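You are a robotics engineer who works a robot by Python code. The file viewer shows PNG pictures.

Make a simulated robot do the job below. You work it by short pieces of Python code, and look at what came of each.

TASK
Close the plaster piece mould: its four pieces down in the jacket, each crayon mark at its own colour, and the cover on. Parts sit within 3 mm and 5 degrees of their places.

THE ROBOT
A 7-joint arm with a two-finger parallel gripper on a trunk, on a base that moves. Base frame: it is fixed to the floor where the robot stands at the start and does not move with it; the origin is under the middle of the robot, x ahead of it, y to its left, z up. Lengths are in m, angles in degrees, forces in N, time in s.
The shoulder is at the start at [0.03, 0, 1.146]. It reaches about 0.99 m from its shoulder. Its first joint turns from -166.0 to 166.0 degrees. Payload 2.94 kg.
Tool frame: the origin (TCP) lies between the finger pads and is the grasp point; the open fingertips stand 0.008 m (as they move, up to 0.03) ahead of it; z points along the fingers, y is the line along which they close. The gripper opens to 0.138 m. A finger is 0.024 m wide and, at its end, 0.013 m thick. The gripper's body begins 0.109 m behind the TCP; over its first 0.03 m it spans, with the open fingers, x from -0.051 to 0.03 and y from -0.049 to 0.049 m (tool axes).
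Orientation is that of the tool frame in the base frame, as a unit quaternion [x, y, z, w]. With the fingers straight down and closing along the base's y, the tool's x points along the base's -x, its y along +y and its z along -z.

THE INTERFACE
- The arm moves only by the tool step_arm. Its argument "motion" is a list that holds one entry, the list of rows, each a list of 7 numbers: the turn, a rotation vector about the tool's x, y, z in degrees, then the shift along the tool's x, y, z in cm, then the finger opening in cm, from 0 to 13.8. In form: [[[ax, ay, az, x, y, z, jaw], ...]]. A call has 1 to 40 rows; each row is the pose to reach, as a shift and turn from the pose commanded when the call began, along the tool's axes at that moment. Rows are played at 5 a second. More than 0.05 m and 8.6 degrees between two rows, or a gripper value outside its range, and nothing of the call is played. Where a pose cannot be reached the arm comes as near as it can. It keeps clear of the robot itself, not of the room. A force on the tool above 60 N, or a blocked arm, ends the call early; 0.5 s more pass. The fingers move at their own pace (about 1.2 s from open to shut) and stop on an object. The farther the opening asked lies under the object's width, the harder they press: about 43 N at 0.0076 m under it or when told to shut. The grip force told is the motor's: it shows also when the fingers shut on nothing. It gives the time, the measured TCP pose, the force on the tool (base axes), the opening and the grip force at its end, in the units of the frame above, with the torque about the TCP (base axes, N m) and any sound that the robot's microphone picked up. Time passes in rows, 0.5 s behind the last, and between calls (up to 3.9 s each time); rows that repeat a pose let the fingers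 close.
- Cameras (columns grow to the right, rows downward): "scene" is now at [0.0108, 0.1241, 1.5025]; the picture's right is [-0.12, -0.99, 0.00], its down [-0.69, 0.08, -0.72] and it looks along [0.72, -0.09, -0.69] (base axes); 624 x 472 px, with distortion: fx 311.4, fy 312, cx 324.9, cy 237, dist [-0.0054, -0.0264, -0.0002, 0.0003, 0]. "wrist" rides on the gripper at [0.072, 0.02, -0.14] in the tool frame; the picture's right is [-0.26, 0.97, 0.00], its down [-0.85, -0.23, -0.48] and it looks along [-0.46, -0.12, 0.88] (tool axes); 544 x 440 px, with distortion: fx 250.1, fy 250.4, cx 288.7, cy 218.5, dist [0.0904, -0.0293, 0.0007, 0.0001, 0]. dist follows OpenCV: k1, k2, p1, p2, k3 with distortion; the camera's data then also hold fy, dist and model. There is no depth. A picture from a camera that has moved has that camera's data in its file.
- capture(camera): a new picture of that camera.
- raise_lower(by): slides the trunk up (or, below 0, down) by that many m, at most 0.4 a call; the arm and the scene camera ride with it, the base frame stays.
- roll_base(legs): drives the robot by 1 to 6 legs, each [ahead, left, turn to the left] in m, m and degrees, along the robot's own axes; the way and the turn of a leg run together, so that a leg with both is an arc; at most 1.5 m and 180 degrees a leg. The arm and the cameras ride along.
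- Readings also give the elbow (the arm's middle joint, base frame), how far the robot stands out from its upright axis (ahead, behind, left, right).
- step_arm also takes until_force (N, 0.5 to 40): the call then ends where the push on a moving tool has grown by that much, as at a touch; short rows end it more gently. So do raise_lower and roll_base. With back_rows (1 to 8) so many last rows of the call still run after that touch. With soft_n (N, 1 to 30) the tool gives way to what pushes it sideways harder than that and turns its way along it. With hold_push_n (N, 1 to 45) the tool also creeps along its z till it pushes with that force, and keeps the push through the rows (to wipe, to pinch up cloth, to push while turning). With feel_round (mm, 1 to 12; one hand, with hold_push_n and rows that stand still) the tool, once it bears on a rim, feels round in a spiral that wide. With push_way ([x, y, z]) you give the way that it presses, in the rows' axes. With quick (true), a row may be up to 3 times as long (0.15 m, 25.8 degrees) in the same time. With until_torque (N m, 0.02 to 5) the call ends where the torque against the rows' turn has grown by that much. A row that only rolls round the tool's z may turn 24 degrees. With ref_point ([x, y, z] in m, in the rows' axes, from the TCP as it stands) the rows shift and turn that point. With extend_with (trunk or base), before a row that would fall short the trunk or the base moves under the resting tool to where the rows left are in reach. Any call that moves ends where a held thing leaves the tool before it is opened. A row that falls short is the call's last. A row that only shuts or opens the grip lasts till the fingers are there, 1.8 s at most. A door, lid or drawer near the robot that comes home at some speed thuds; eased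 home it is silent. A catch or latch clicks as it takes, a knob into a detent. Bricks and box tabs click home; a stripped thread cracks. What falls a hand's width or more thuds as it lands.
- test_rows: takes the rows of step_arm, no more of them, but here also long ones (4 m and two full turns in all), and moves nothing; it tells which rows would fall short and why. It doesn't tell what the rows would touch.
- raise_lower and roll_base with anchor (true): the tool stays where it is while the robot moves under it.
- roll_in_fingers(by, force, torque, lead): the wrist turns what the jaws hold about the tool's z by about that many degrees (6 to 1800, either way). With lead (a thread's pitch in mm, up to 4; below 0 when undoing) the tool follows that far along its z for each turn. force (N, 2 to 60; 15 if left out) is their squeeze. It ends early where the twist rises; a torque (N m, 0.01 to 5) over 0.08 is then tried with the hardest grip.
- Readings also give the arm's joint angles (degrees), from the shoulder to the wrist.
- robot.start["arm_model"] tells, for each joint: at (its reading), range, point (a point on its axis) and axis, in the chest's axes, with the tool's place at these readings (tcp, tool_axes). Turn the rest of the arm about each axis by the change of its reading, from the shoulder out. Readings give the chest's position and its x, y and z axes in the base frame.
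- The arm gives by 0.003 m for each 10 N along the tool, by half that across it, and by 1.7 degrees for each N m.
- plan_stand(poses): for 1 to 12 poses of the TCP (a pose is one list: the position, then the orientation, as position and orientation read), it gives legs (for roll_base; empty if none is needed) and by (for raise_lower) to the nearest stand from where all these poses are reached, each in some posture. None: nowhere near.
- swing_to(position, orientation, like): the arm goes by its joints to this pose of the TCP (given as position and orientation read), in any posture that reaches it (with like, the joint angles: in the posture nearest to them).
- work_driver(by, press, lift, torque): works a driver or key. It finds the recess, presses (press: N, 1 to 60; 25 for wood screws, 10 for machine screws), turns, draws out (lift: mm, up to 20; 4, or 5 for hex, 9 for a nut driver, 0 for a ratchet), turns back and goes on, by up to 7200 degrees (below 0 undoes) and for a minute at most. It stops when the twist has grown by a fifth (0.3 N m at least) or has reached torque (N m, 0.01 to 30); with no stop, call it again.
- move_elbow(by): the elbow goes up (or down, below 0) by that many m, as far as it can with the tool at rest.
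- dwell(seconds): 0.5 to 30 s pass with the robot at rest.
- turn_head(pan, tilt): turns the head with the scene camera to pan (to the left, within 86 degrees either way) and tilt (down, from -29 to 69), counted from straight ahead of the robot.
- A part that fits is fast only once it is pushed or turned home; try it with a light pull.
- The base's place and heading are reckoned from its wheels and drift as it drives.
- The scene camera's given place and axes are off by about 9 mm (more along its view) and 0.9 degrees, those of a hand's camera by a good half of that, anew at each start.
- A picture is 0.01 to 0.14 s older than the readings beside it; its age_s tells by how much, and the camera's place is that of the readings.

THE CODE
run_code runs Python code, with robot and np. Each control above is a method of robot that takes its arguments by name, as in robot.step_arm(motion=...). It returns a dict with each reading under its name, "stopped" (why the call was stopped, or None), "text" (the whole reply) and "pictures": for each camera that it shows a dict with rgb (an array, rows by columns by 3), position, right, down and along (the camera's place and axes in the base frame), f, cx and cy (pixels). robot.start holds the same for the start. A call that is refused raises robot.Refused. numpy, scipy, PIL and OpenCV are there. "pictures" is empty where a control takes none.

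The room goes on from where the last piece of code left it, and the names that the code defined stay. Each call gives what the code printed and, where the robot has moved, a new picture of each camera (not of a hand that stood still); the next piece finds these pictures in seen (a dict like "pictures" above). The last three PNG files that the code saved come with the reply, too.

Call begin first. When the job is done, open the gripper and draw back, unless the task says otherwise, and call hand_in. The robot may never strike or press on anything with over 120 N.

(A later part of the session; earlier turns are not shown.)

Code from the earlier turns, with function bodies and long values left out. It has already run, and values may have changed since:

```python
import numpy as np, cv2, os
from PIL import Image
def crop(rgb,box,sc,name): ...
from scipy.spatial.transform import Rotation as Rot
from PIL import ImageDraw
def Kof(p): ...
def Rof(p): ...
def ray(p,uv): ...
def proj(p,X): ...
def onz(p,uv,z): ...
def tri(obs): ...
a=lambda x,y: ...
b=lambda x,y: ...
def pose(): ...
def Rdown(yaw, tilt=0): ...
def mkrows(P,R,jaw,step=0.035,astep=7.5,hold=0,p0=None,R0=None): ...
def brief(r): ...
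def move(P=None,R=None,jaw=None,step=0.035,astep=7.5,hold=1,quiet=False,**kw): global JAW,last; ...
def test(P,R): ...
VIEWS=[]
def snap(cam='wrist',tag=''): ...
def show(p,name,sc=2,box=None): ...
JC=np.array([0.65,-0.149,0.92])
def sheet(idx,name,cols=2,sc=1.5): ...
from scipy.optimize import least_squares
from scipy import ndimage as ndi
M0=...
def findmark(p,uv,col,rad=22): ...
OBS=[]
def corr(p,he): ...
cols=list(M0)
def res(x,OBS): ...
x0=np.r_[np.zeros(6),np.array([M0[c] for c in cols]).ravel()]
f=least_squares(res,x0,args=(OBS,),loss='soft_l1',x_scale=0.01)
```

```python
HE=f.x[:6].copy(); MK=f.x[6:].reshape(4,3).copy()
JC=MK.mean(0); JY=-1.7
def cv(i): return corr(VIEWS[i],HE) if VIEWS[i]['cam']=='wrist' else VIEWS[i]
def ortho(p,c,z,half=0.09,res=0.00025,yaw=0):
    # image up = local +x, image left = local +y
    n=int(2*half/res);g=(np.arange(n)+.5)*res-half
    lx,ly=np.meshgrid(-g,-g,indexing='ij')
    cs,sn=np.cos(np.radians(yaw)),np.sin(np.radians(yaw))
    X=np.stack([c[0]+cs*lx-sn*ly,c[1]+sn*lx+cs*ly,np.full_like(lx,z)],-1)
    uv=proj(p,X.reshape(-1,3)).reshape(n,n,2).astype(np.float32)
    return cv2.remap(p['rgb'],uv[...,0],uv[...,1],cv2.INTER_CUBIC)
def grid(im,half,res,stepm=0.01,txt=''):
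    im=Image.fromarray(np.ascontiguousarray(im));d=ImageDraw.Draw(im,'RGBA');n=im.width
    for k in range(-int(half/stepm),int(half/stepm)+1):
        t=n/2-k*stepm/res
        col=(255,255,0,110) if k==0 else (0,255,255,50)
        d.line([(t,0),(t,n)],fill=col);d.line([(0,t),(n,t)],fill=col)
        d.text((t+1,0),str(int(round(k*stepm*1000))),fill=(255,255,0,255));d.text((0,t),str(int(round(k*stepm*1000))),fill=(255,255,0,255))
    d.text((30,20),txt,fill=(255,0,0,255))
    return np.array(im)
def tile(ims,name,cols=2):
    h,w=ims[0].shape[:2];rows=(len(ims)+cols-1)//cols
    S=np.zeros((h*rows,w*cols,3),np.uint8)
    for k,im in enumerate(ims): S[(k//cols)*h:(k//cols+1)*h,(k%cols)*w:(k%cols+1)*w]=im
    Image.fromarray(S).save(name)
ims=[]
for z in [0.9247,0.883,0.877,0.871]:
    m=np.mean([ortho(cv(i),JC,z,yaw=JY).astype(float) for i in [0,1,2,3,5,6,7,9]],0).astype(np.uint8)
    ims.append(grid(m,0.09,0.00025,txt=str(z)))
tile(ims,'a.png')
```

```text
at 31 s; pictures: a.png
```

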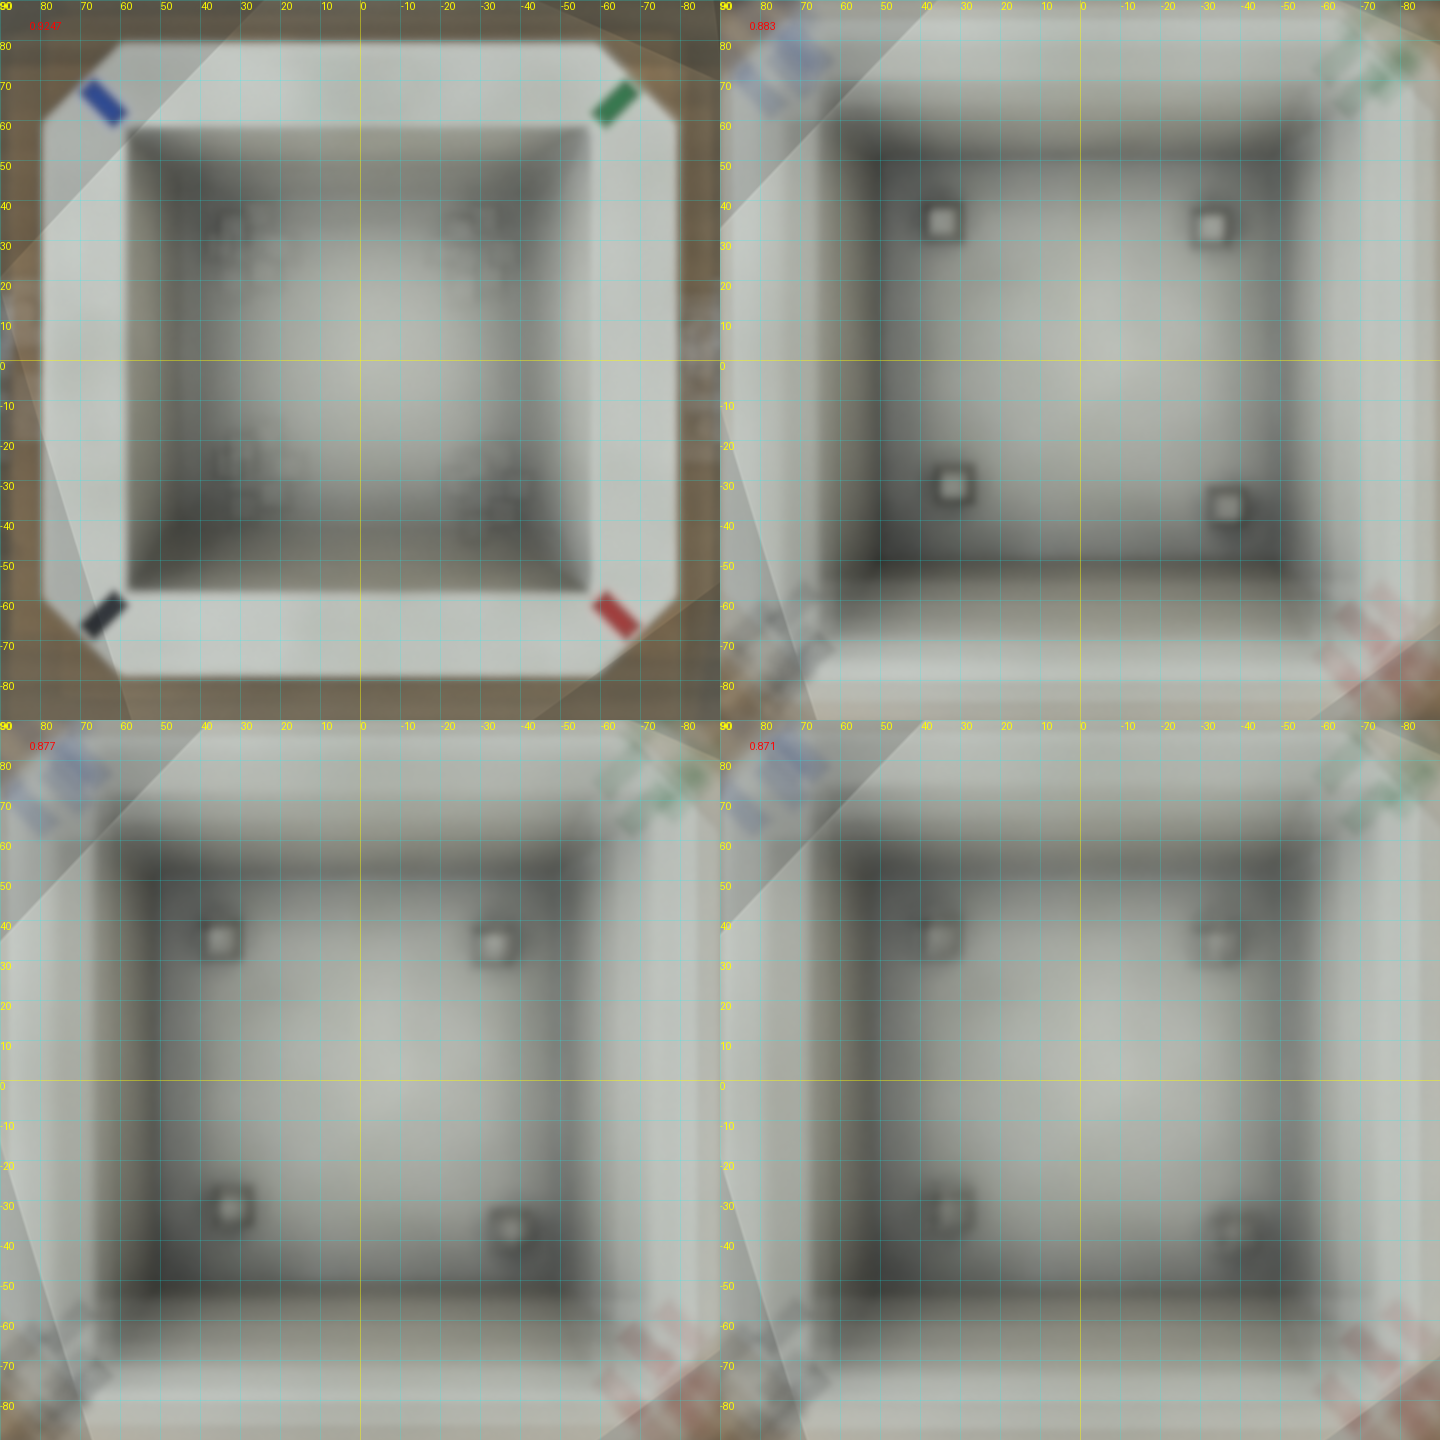

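```python
i0=len(VIEWS)
for (x,y,z,yaw,tilt) in [(0.66,0.136,1.0,0,0),(0.62,0.26,1.0,0,0),(0.535,0.15,1.0,0,0),(0.535,0.15,1.0,-90,0),(0.65,0.136,1.0,-90,0),(0.62,0.26,1.0,-90,0)]:
    move([x,y,z],Rdown(yaw,tilt),hold=3)
    snap(tag='pieces')
sheet(list(range(i0,len(VIEWS))),'a.png',cols=3,sc=1.15)
```

```text
t 33.6 p [0.6621, 0.1367, 1.0029] yaw -0.1 z [ 0.002  0.004 -1.   ] F [0.2, 0.1, -0.2] T [-0.05, -0.01, 0.02] w 0.138 gf 0.0 q [10.7, 19.9, 29.0, 112.9, -12.2, 50.0, 25.0] chest [0.215, 0.0309, 1.1458] stop None ['mean force: [0.06, 0.21, -0.24]', "joints allow a turn about the tool's z of: [160.0, -240.0]"]
view 10 wrist pieces
t 35.1 p [0.6182, 0.2592, 0.9996] yaw -0.1 z [ 0.002  0.004 -1.   ] F [-0.5, 0.1, -0.8] T [0.0, 0.03, 0.0] w 0.138 gf 0.1 q [-5.4, 21.8, 30.8, 111.7, -14.2, 50.0, 43.9] chest [0.2148, 0.0309, 1.1458] stop None ['mean force: [-0.01, 0.16, 0.03]', "joints allow a turn about the tool's z of: [140.0, -260.0]"]
view 11 wrist pieces
t 36.7 p [0.5367, 0.153, 0.9994] yaw -0.2 z [-0.    -0.004 -1.   ] F [0.5, 0.8, -0.1] T [-0.02, -0.04, 0.02] w 0.138 gf 0.0 q [7.4, 3.3, 30.5, 134.0, -2.7, 43.2, 25.5] chest [0.2148, 0.0309, 1.1458] stop None ['mean force: [-0.73, -0.2, 0.12]', "joints allow a turn about the tool's z of: [140.0, -200.0]"]
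view 12 wrist pieces
t 39.7 p [0.535, 0.1492, 1.0009] yaw -89.7 z [-0.006 -0.    -1.   ] F [0.3, 0.0, 0.3] T [0.0, -0.01, 0.01] w 0.138 gf 0.1 q [2.9, 2.6, 25.0, 134.2, -1.4, 43.8, 113.0] chest [0.2148, 0.0309, 1.1458] stop None ['mean force: [0.08, 0.22, -0.15]', "joints allow a turn about the tool's z of: [60.0, -280.0]"]
view 13 wrist pieces
t 41.2 p [0.6494, 0.1351, 1.0012] yaw -90.0 z [ 0.004 -0.001 -1.   ] F [0.0, -0.4, -0.6] T [-0.04, 0.0, 0.01] w 0.138 gf 0.1 q [6.8, 17.7, 24.0, 115.5, -9.5, 48.5, 112.9] chest [0.2149, 0.0309, 1.1457] stop None ['mean force: [0.46, 0.17, -0.01]', "joints allow a turn about the tool's z of: [70.0, -330.0]"]
view 14 wrist pieces
t 42.7 p [0.6204, 0.2597, 0.9982] yaw -90.2 z [ 0.003 -0.    -1.   ] F [-0.1, 0.3, 0.8] T [0.0, 0.04, -0.01] w 0.138 gf 0.1 q [-9.5, 21.1, 25.7, 111.4, -11.9, 49.9, 131.8] chest [0.2148, 0.031, 1.1457] stop None ['mean force: [-0.01, 0.48, -0.39]', "joints allow a turn about the tool's z of: [50.0, -350.0]"]
view 15 wrist pieces
at 43 s; pictures: scene, wrist, a.png
```

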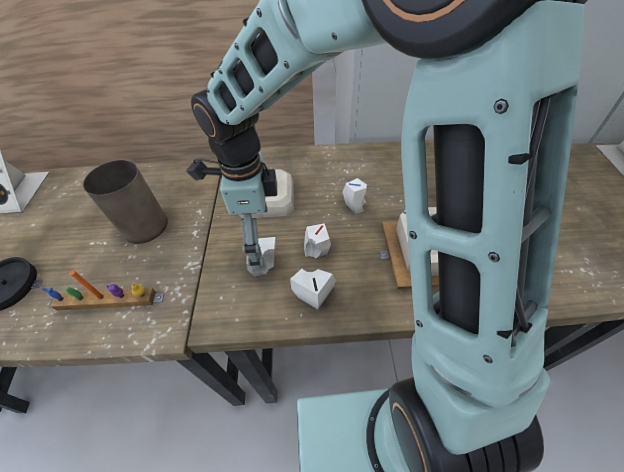

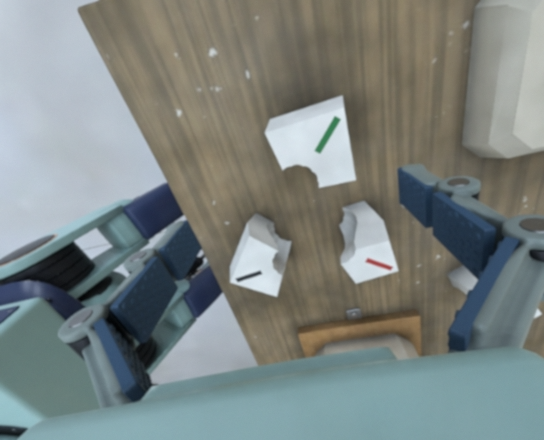

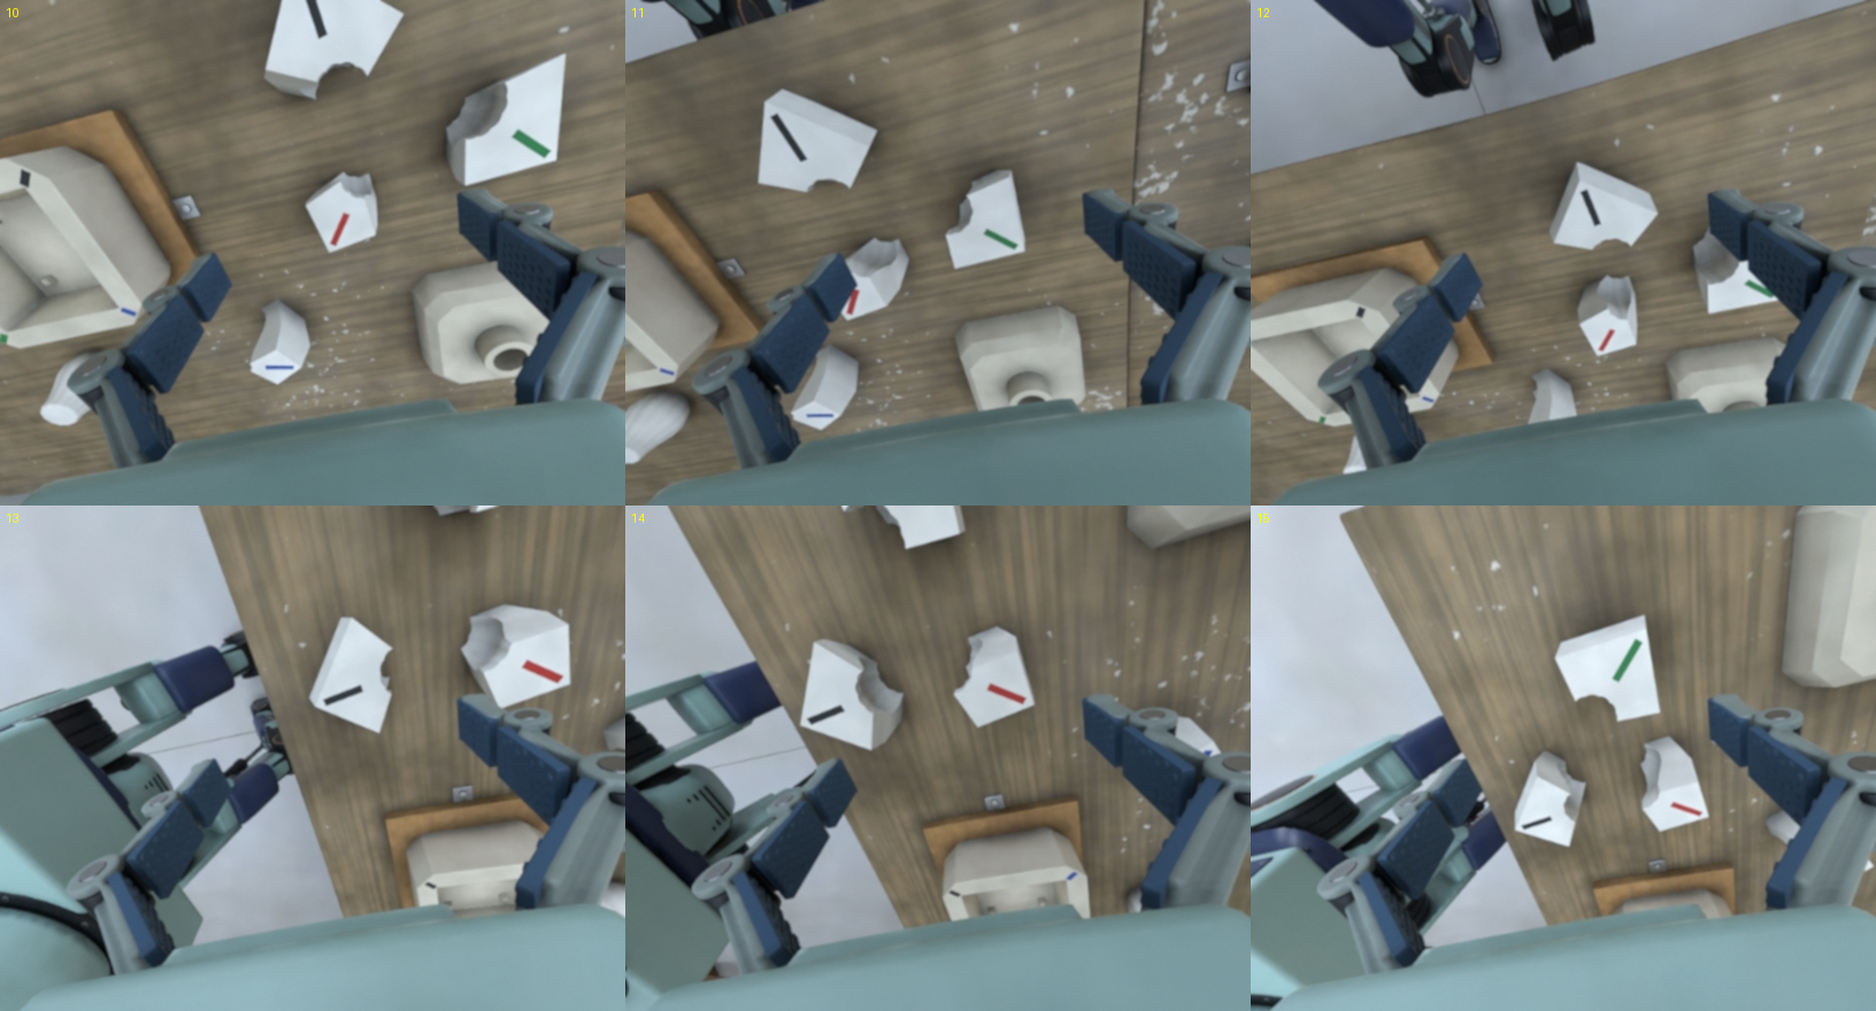

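```python
i0=len(VIEWS)
for (x,y,z,yaw,tilt) in [(0.82,0.26,1.02,-90,0),(0.81,0.03,1.0,-90,0),(0.80,0.02,1.0,0,0),(0.83,0.26,1.02,0,0),(0.82,0.25,1.02,90,0),(0.81,0.03,1.0,90,0),(0.66,0.14,1.0,90,0),(0.62,0.26,1.0,90,0),(0.54,0.15,1.0,90,0)]:
    move([x,y,z],Rdown(yaw,tilt),hold=3)
    snap(tag='pieces')
sheet(list(range(i0,len(VIEWS))),'a.png',cols=3,sc=1.15)
```

```text
t 45.2 p [0.8213, 0.2621, 1.0239] yaw -90.2 z [-0.004  0.001 -1.   ] F [-0.5, 0.0, 0.1] T [0.02, -0.02, -0.01] w 0.138 gf 0.1 q [-10.3, 46.7, 21.4, 63.7, -16.0, 72.4, 120.6] chest [0.2149, 0.0309, 1.1459] stop None ['mean force: [0.14, -0.03, 0.2]', "joints allow a turn about the tool's z of: [60.0, -310.0]"]
view 16 wrist pieces
t 47.3 p [0.8084, 0.0249, 0.9965] yaw -89.5 z [-0.003  0.003 -1.   ] F [0.1, -0.1, -0.3] T [-0.04, -0.01, 0.01] w 0.138 gf 0.0 q [14.7, 38.7, 21.1, 82.6, -14.6, 61.5, 99.0] chest [0.2148, 0.0308, 1.1458] stop None ['mean force: [-0.19, -0.71, -0.12]', "joints allow a turn about the tool's z of: [120.0, -300.0]"]
view 17 wrist pieces
t 50.4 p [0.8018, 0.0241, 1.0001] yaw -0.1 z [ 0.002  0.002 -1.   ] F [-0.5, -0.3, -0.6] T [0.0, 0.0, -0.01] w 0.138 gf 0.1 q [28.0, 42.2, 41.7, 84.7, -29.6, 64.4, 19.6] chest [0.214, 0.0309, 1.1469] stop None ['mean force: [-0.04, 0.11, 0.23]', "joints allow a turn about the tool's z of: [210.0, -210.0]"]
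view 18 wrist pieces
t 52.5 p [0.8293, 0.2611, 1.0194] yaw -0.1 z [-0.    -0.004 -1.   ] F [1.0, -1.1, -0.3] T [-0.02, 0.05, 0.0] w 0.138 gf 0.1 q [-1.7, 52.3, 40.3, 61.4, -31.9, 76.4, 38.0] chest [0.2139, 0.0309, 1.1465] stop None ['mean force: [0.17, 0.4, 0.12]', "joints allow a turn about the tool's z of: [150.0, -220.0]"]
view 19 wrist pieces
t 55.8 p [0.8209, 0.2493, 1.018] yaw 90.2 z [ 0. -0. -1.] F [0.5, -0.9, -0.1] T [-0.01, 0.0, -0.01] w 0.138 gf 0.1 q [7.1, 55.7, 56.6, 66.2, -44.7, 79.0, -45.9] chest [0.214, 0.0309, 1.1466] stop None ['mean force: [-0.13, -0.01, -0.06]', "joints allow a turn about the tool's z of: [240.0, -130.0]"]
view 20 wrist pieces
t 57.9 p [0.8065, 0.0298, 1.0025] yaw 90.2 z [ 0.001  0.001 -1.   ] F [0.0, -0.7, 0.0] T [0.02, -0.01, -0.02] w 0.138 gf 0.0 q [35.3, 50.2, 58.6, 83.0, -43.7, 71.2, -61.8] chest [0.2145, 0.0313, 1.1463] stop None ['mean force: [0.1, -0.34, -0.08]', "joints allow a turn about the tool's z of: [300.0, -120.0]"]
view 21 wrist pieces
t 59.8 p [0.6643, 0.1411, 1.0002] yaw 90.0 z [-0.001 -0.001 -1.   ] F [0.0, 0.1, 0.9] T [-0.01, -0.01, 0.01] w 0.138 gf 0.1 q [37.3, 35.3, 66.7, 112.3, -38.5, 58.7, -42.3] chest [0.2145, 0.0314, 1.1461] stop None ['mean force: [-0.48, 0.35, 0.18]', "joints allow a turn about the tool's z of: [250.0, -150.0]"]
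view 22 wrist pieces
t 61.3 p [0.6187, 0.2584, 1.0009] yaw 89.8 z [-0.001 -0.001 -1.   ] F [-0.2, -1.1, 0.4] T [0.02, 0.0, 0.04] w 0.138 gf 0.0 q [19.0, 35.1, 65.0, 111.2, -37.7, 58.7, -26.4] chest [0.2145, 0.0315, 1.1465] stop None ['mean force: [0.26, 0.51, -0.1]', "joints allow a turn about the tool's z of: [230.0, -170.0]"]
view 23 wrist pieces
t 62.8 p [0.539, 0.1528, 0.998] yaw 90.0 z [-0.001 -0.001 -1.   ] F [0.9, -0.3, -0.9] T [0.02, -0.01, -0.05] w 0.138 gf 0.0 q [54.6, 22.1, 85.9, 133.5, -29.8, 49.0, -38.1] chest [0.2148, 0.0315, 1.1448] stop None ['mean force: [-0.25, -0.72, 0.08]', "joints allow a turn about the tool's z of: [230.0, -170.0]"]
view 24 wrist pieces
at 63 s; pictures: scene, wrist, a.png
```

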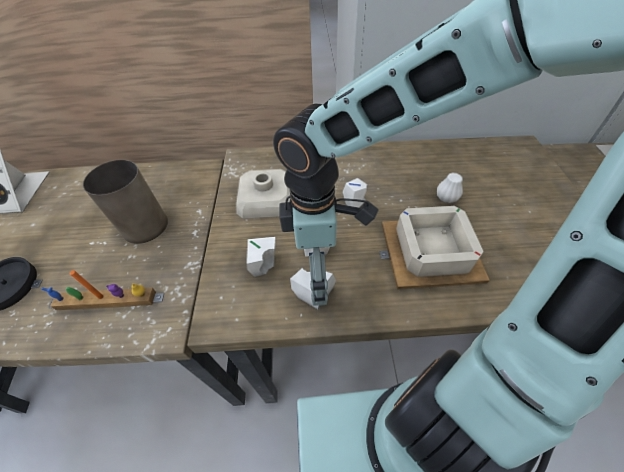

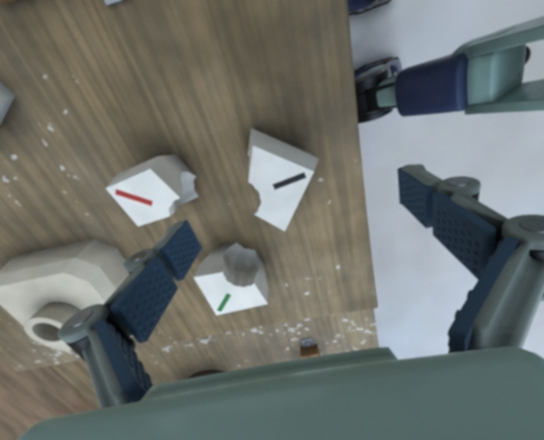

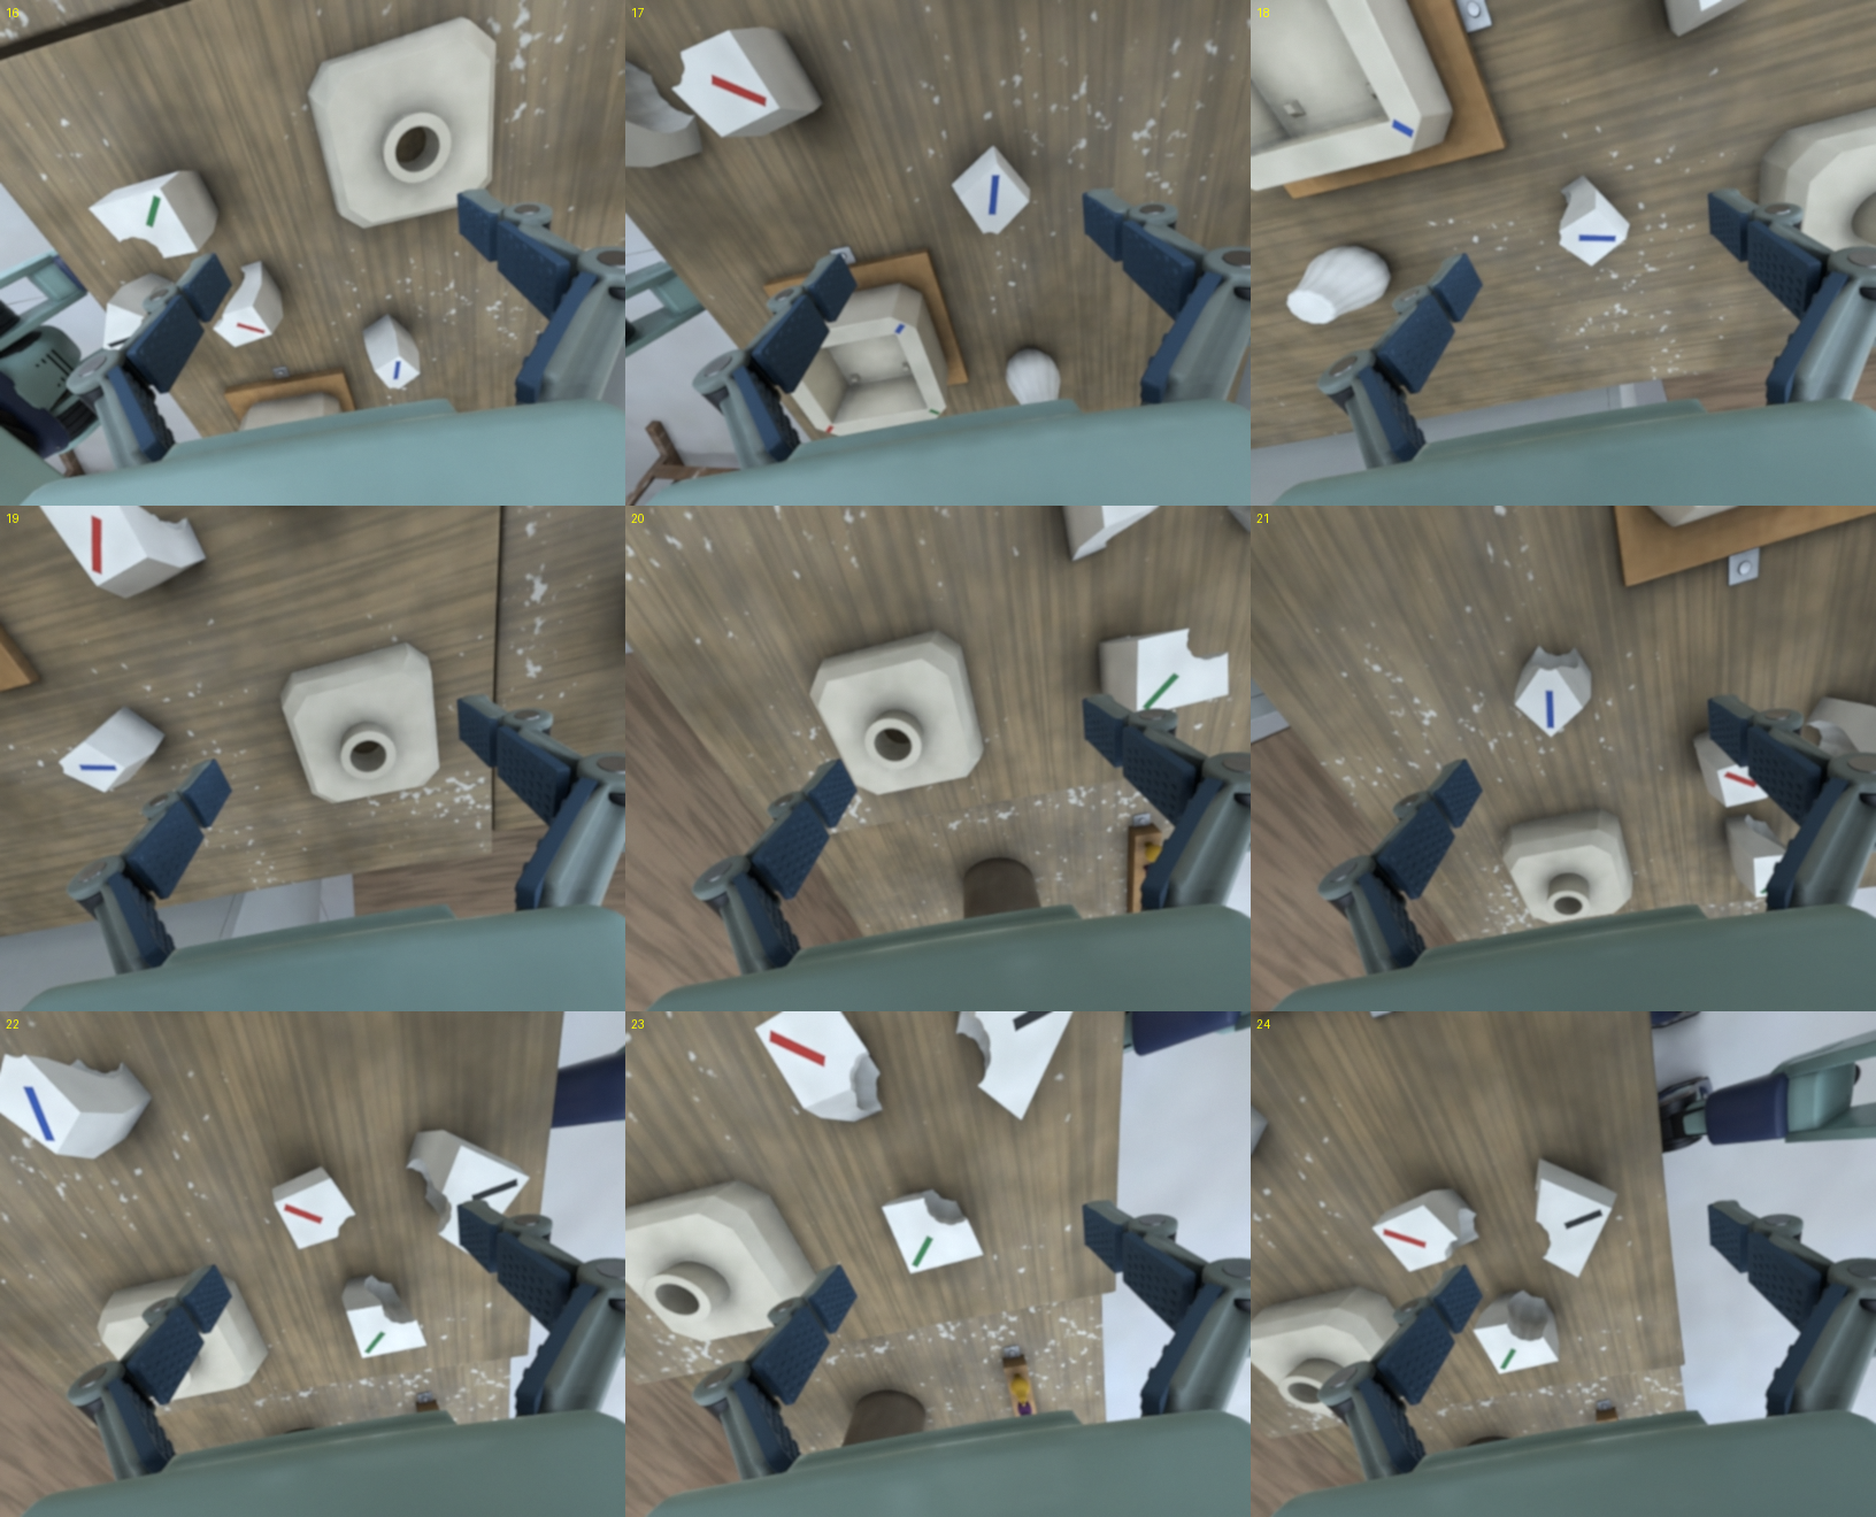

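```python
P0={'red':[0.665,0.13,0.932],'green':[0.63,0.275,0.932],'blue':[0.812,0.03,0.932],'black':[0.52,0.152,0.932]}
good={'red':[10,12,13,14,15,16,17,22,23,24],'green':[10,11,15,16,20,22,23,24],'blue':[10,11,16,17,18,19,21,22],'black':[11,12,13,14,15,24]}
PM={}
for c in P0:
    X=np.array(P0[c])
    for it,rad in enumerate([30,26]):
        ob=[];ii=[]
        for i in good[c]:
            uv=findmark(VIEWS[i],proj(cv(i),X)[0],c,rad=rad if c!='black' else 18)
            if uv is not None: ob.append((cv(i),uv));ii.append(i)
        X,e=tri(ob)
    PM[c]=X;print(c,X,[(i,tuple(k)) for i,k in zip(ii,np.array(e).tolist())])
```

```text
red [0.6872 0.1354 0.9164] [(10, (0.9, -0.9)), (12, (1.2, -1.1)), (13, (2.0, -2.5)), (14, (-0.3, -0.3)), (15, (0.7, 0.6)), (16, (1.3, 1.7)), (17, (0.6, 1.1)), (22, (1.1, -0.5)), (23, (-1.0, -2.1)), (24, (0.6, -0.3))]
green [0.66   0.2867 0.9154] [(10, (2.6, -2.0)), (11, (2.0, 0.4)), (15, (0.2, 0.1)), (16, (1.6, 1.5)), (20, (-0.4, -1.6)), (22, (0.2, -0.1)), (23, (-0.9, 0.0)), (24, (0.8, -0.2))]
blue [0.8347 0.0262 0.9158] [(10, (1.5, -1.2)), (11, (1.0, 0.5)), (16, (1.2, 1.2)), (17, (0.8, 1.4)), (18, (0.1, -1.9)), (19, (-0.3, -0.3)), (21, (1.2, -1.2)), (22, (-1.8, -0.4))]
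black [0.5257 0.1535 0.9192] [(11, (-7.6, -6.4)), (12, (16.3, 8.6)), (13, (-8.4, 4.1)), (14, (-9.1, 4.8)), (15, (18.9, -4.4)), (24, (9.0, -4.6))]
at 63 s; pictures: none, as the robot has not moved
```

```python
PM['black']=onz(cv(12),(296,181),0.916)
print(PM['black'])
sel={'red':[10,14,22,24],'green':[11,15,23,20],'blue':[17,18,21,10],'black':[11,12,13,24]}
ims=[]
for c in sel:
    for i in sel[c]:
        ims.append(grid(ortho(cv(i),PM[c],0.916,half=0.07,res=0.0003),0.07,0.0003,txt=c+str(i)))
tile(ims,'a.png',cols=4)
```

```text
[0.5443 0.155  0.916 ]
at 63 s; pictures: a.png
```

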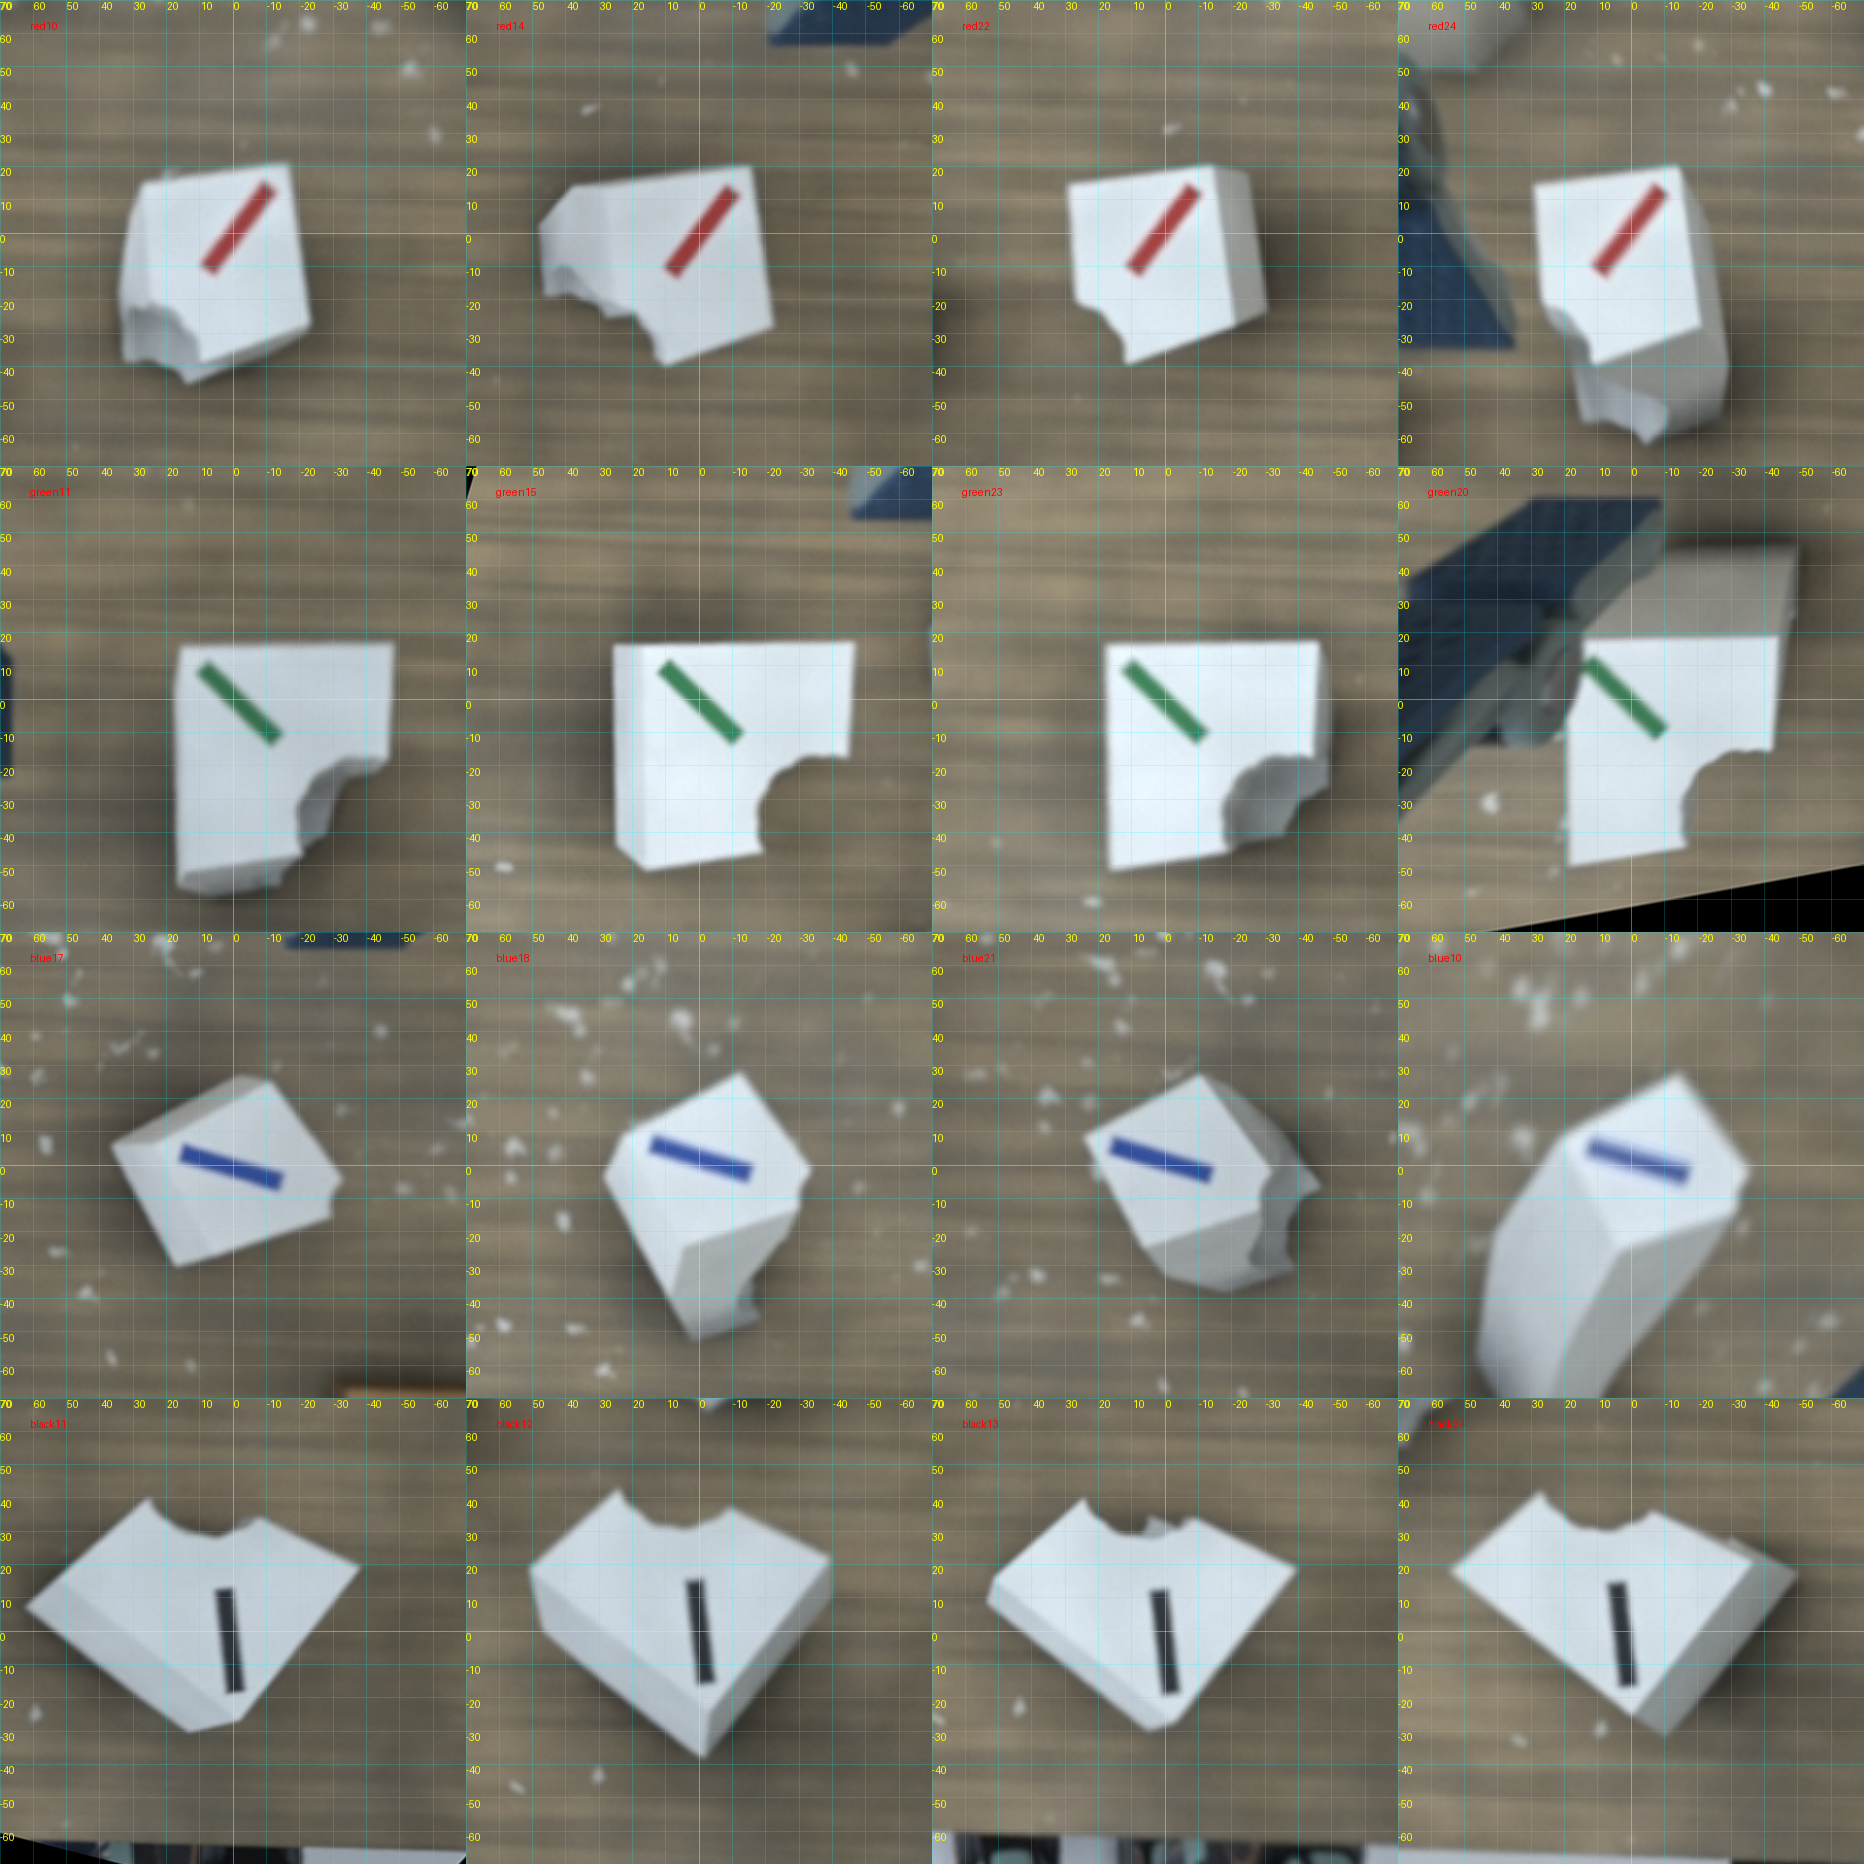

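```python
i0=len(VIEWS)
def lookfrom(target,yaw,tilt,back):
    R=Rdown(yaw,tilt)
    d=R.apply([-0.454,-0.126,0.882])
    return np.array(target)-d*back,R
plans=[((0.66,0.28,0.885),75,-25,0.14),((0.68,0.14,0.885),10,-22,0.14),((0.83,0.02,0.885),40,-25,0.12),((0.83,0.02,0.885),-30,-25,0.12)]
for t,yaw,tilt,back in plans:
    P,R=lookfrom(t,yaw,tilt,back);print(P);test(P,R)
```

```text
[0.6145 0.1785 0.97  ]
every row is in reach
[0.5733 0.1391 0.9757]
would fall short: row 5 (row 5: joint 4 at its end (1 is at the shoulder); short by 0.004 m and 8.0 degrees; the last pose is in reach with the trunk moved by -0.05 m; with extend_with the robot looks for a place from which the rows are in reach)
[ 0.7482 -0.0289  0.9579]
every row is in reach
[0.7561 0.0801 0.9579]
every row is in reach
at 63 s; pictures: scene, wrist
```

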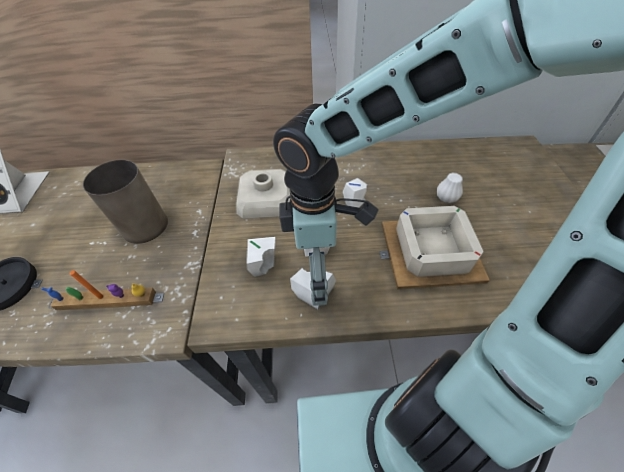

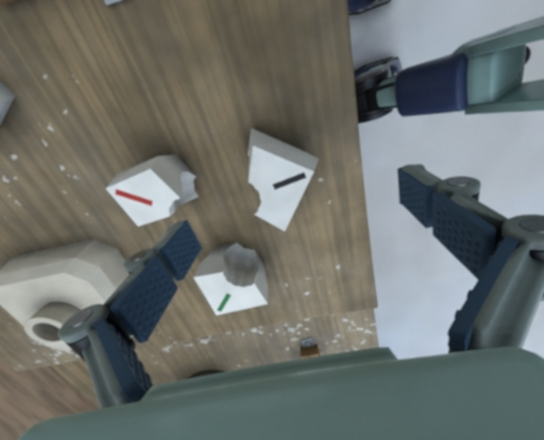

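```python
plans=[((0.65,0.275,0.885),60,-25,0.135),((0.83,0.02,0.885),90,-25,0.135),((0.83,0.02,0.885),20,-25,0.13),((0.68,0.14,0.885),-30,-22,0.135),((0.55,0.16,0.885),-110,-25,0.135)]
for t,yaw,tilt,back in plans:
    P,R=lookfrom(t,yaw,tilt,back)
    move(P+[0,0,0.02],R,hold=0,quiet=True)
    move(P,R,hold=3)
    snap(tag='side')
ims=[cv2.resize(VIEWS[i]['rgb'][110:320,180:400],None,fx=3,fy=3,interpolation=cv2.INTER_CUBIC) for i in range(i0,len(VIEWS))]
tile(ims,'a.png',cols=3)
```

```text
t 65.3 p [0.5812, 0.1916, 0.9666] yaw 60.1 z [ 0.21   0.363 -0.908] F [0.8, -0.4, 0.0] T [0.02, -0.03, -0.01] w 0.138 gf 0.0 q [57.0, 23.9, 76.2, 142.4, -23.9, 14.3, -23.4] chest [0.2149, 0.0317, 1.1448] stop None ['mean force: [0.32, 0.15, -0.41]', "joints allow a turn about the tool's z of: [270.0, -190.0]"]
view 25 wrist side
t 69.0 p [0.8138, -0.0854, 0.9671] yaw 89.8 z [ 0.001  0.423 -0.906] F [-0.4, 0.2, 0.4] T [0.02, 0.0, 0.03] w 0.138 gf 0.0 q [54.7, 67.9, 68.1, 71.1, -36.0, 75.3, -86.6] chest [0.2143, 0.0309, 1.1446] stop None ['mean force: [0.51, -0.17, -0.43]', "joints allow a turn about the tool's z of: [300.0, -100.0]"]
view 26 wrist side
t 72.4 p [0.7273, 0.0001, 0.9634] yaw 20.0 z [ 0.4    0.138 -0.906] F [0.1, -0.1, 0.1] T [0.0, -0.01, -0.02] w 0.138 gf 0.1 q [52.2, 26.8, 48.3, 125.3, -28.9, 15.5, -4.3] chest [0.2143, 0.0309, 1.1449] stop None ['mean force: [0.21, 0.11, -0.52]', "joints allow a turn about the tool's z of: [260.0, -200.0]"]
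view 27 wrist side
t 75.3 p [0.6007, 0.2058, 0.9723] yaw -29.8 z [ 0.317 -0.178 -0.932] F [-0.2, -1.2, -0.5] T [-0.01, -0.03, -0.04] w 0.138 gf 0.0 q [-19.6, 14.4, 21.5, 130.5, -44.8, 37.1, 106.9] chest [0.2142, 0.0308, 1.1448] stop None ['mean force: [0.06, -0.11, -0.16]', "joints allow a turn about the tool's z of: [70.0, -300.0]"]
view 28 wrist side
t 78.9 p [0.6038, 0.2534, 0.9684] yaw -110.2 z [-0.143 -0.393 -0.908] F [0.7, 0.9, 0.1] T [-0.03, 0.03, 0.01] w 0.138 gf 0.0 q [-29.8, 35.2, 12.8, 97.2, -19.7, 71.8, 162.3] chest [0.2142, 0.0309, 1.1446] stop None ['mean force: [0.32, 0.11, -0.3]', "joints allow a turn about the tool's z of: [80.0, -360.0]"]
view 29 wrist side
at 79 s; pictures: scene, wrist, a.png
```

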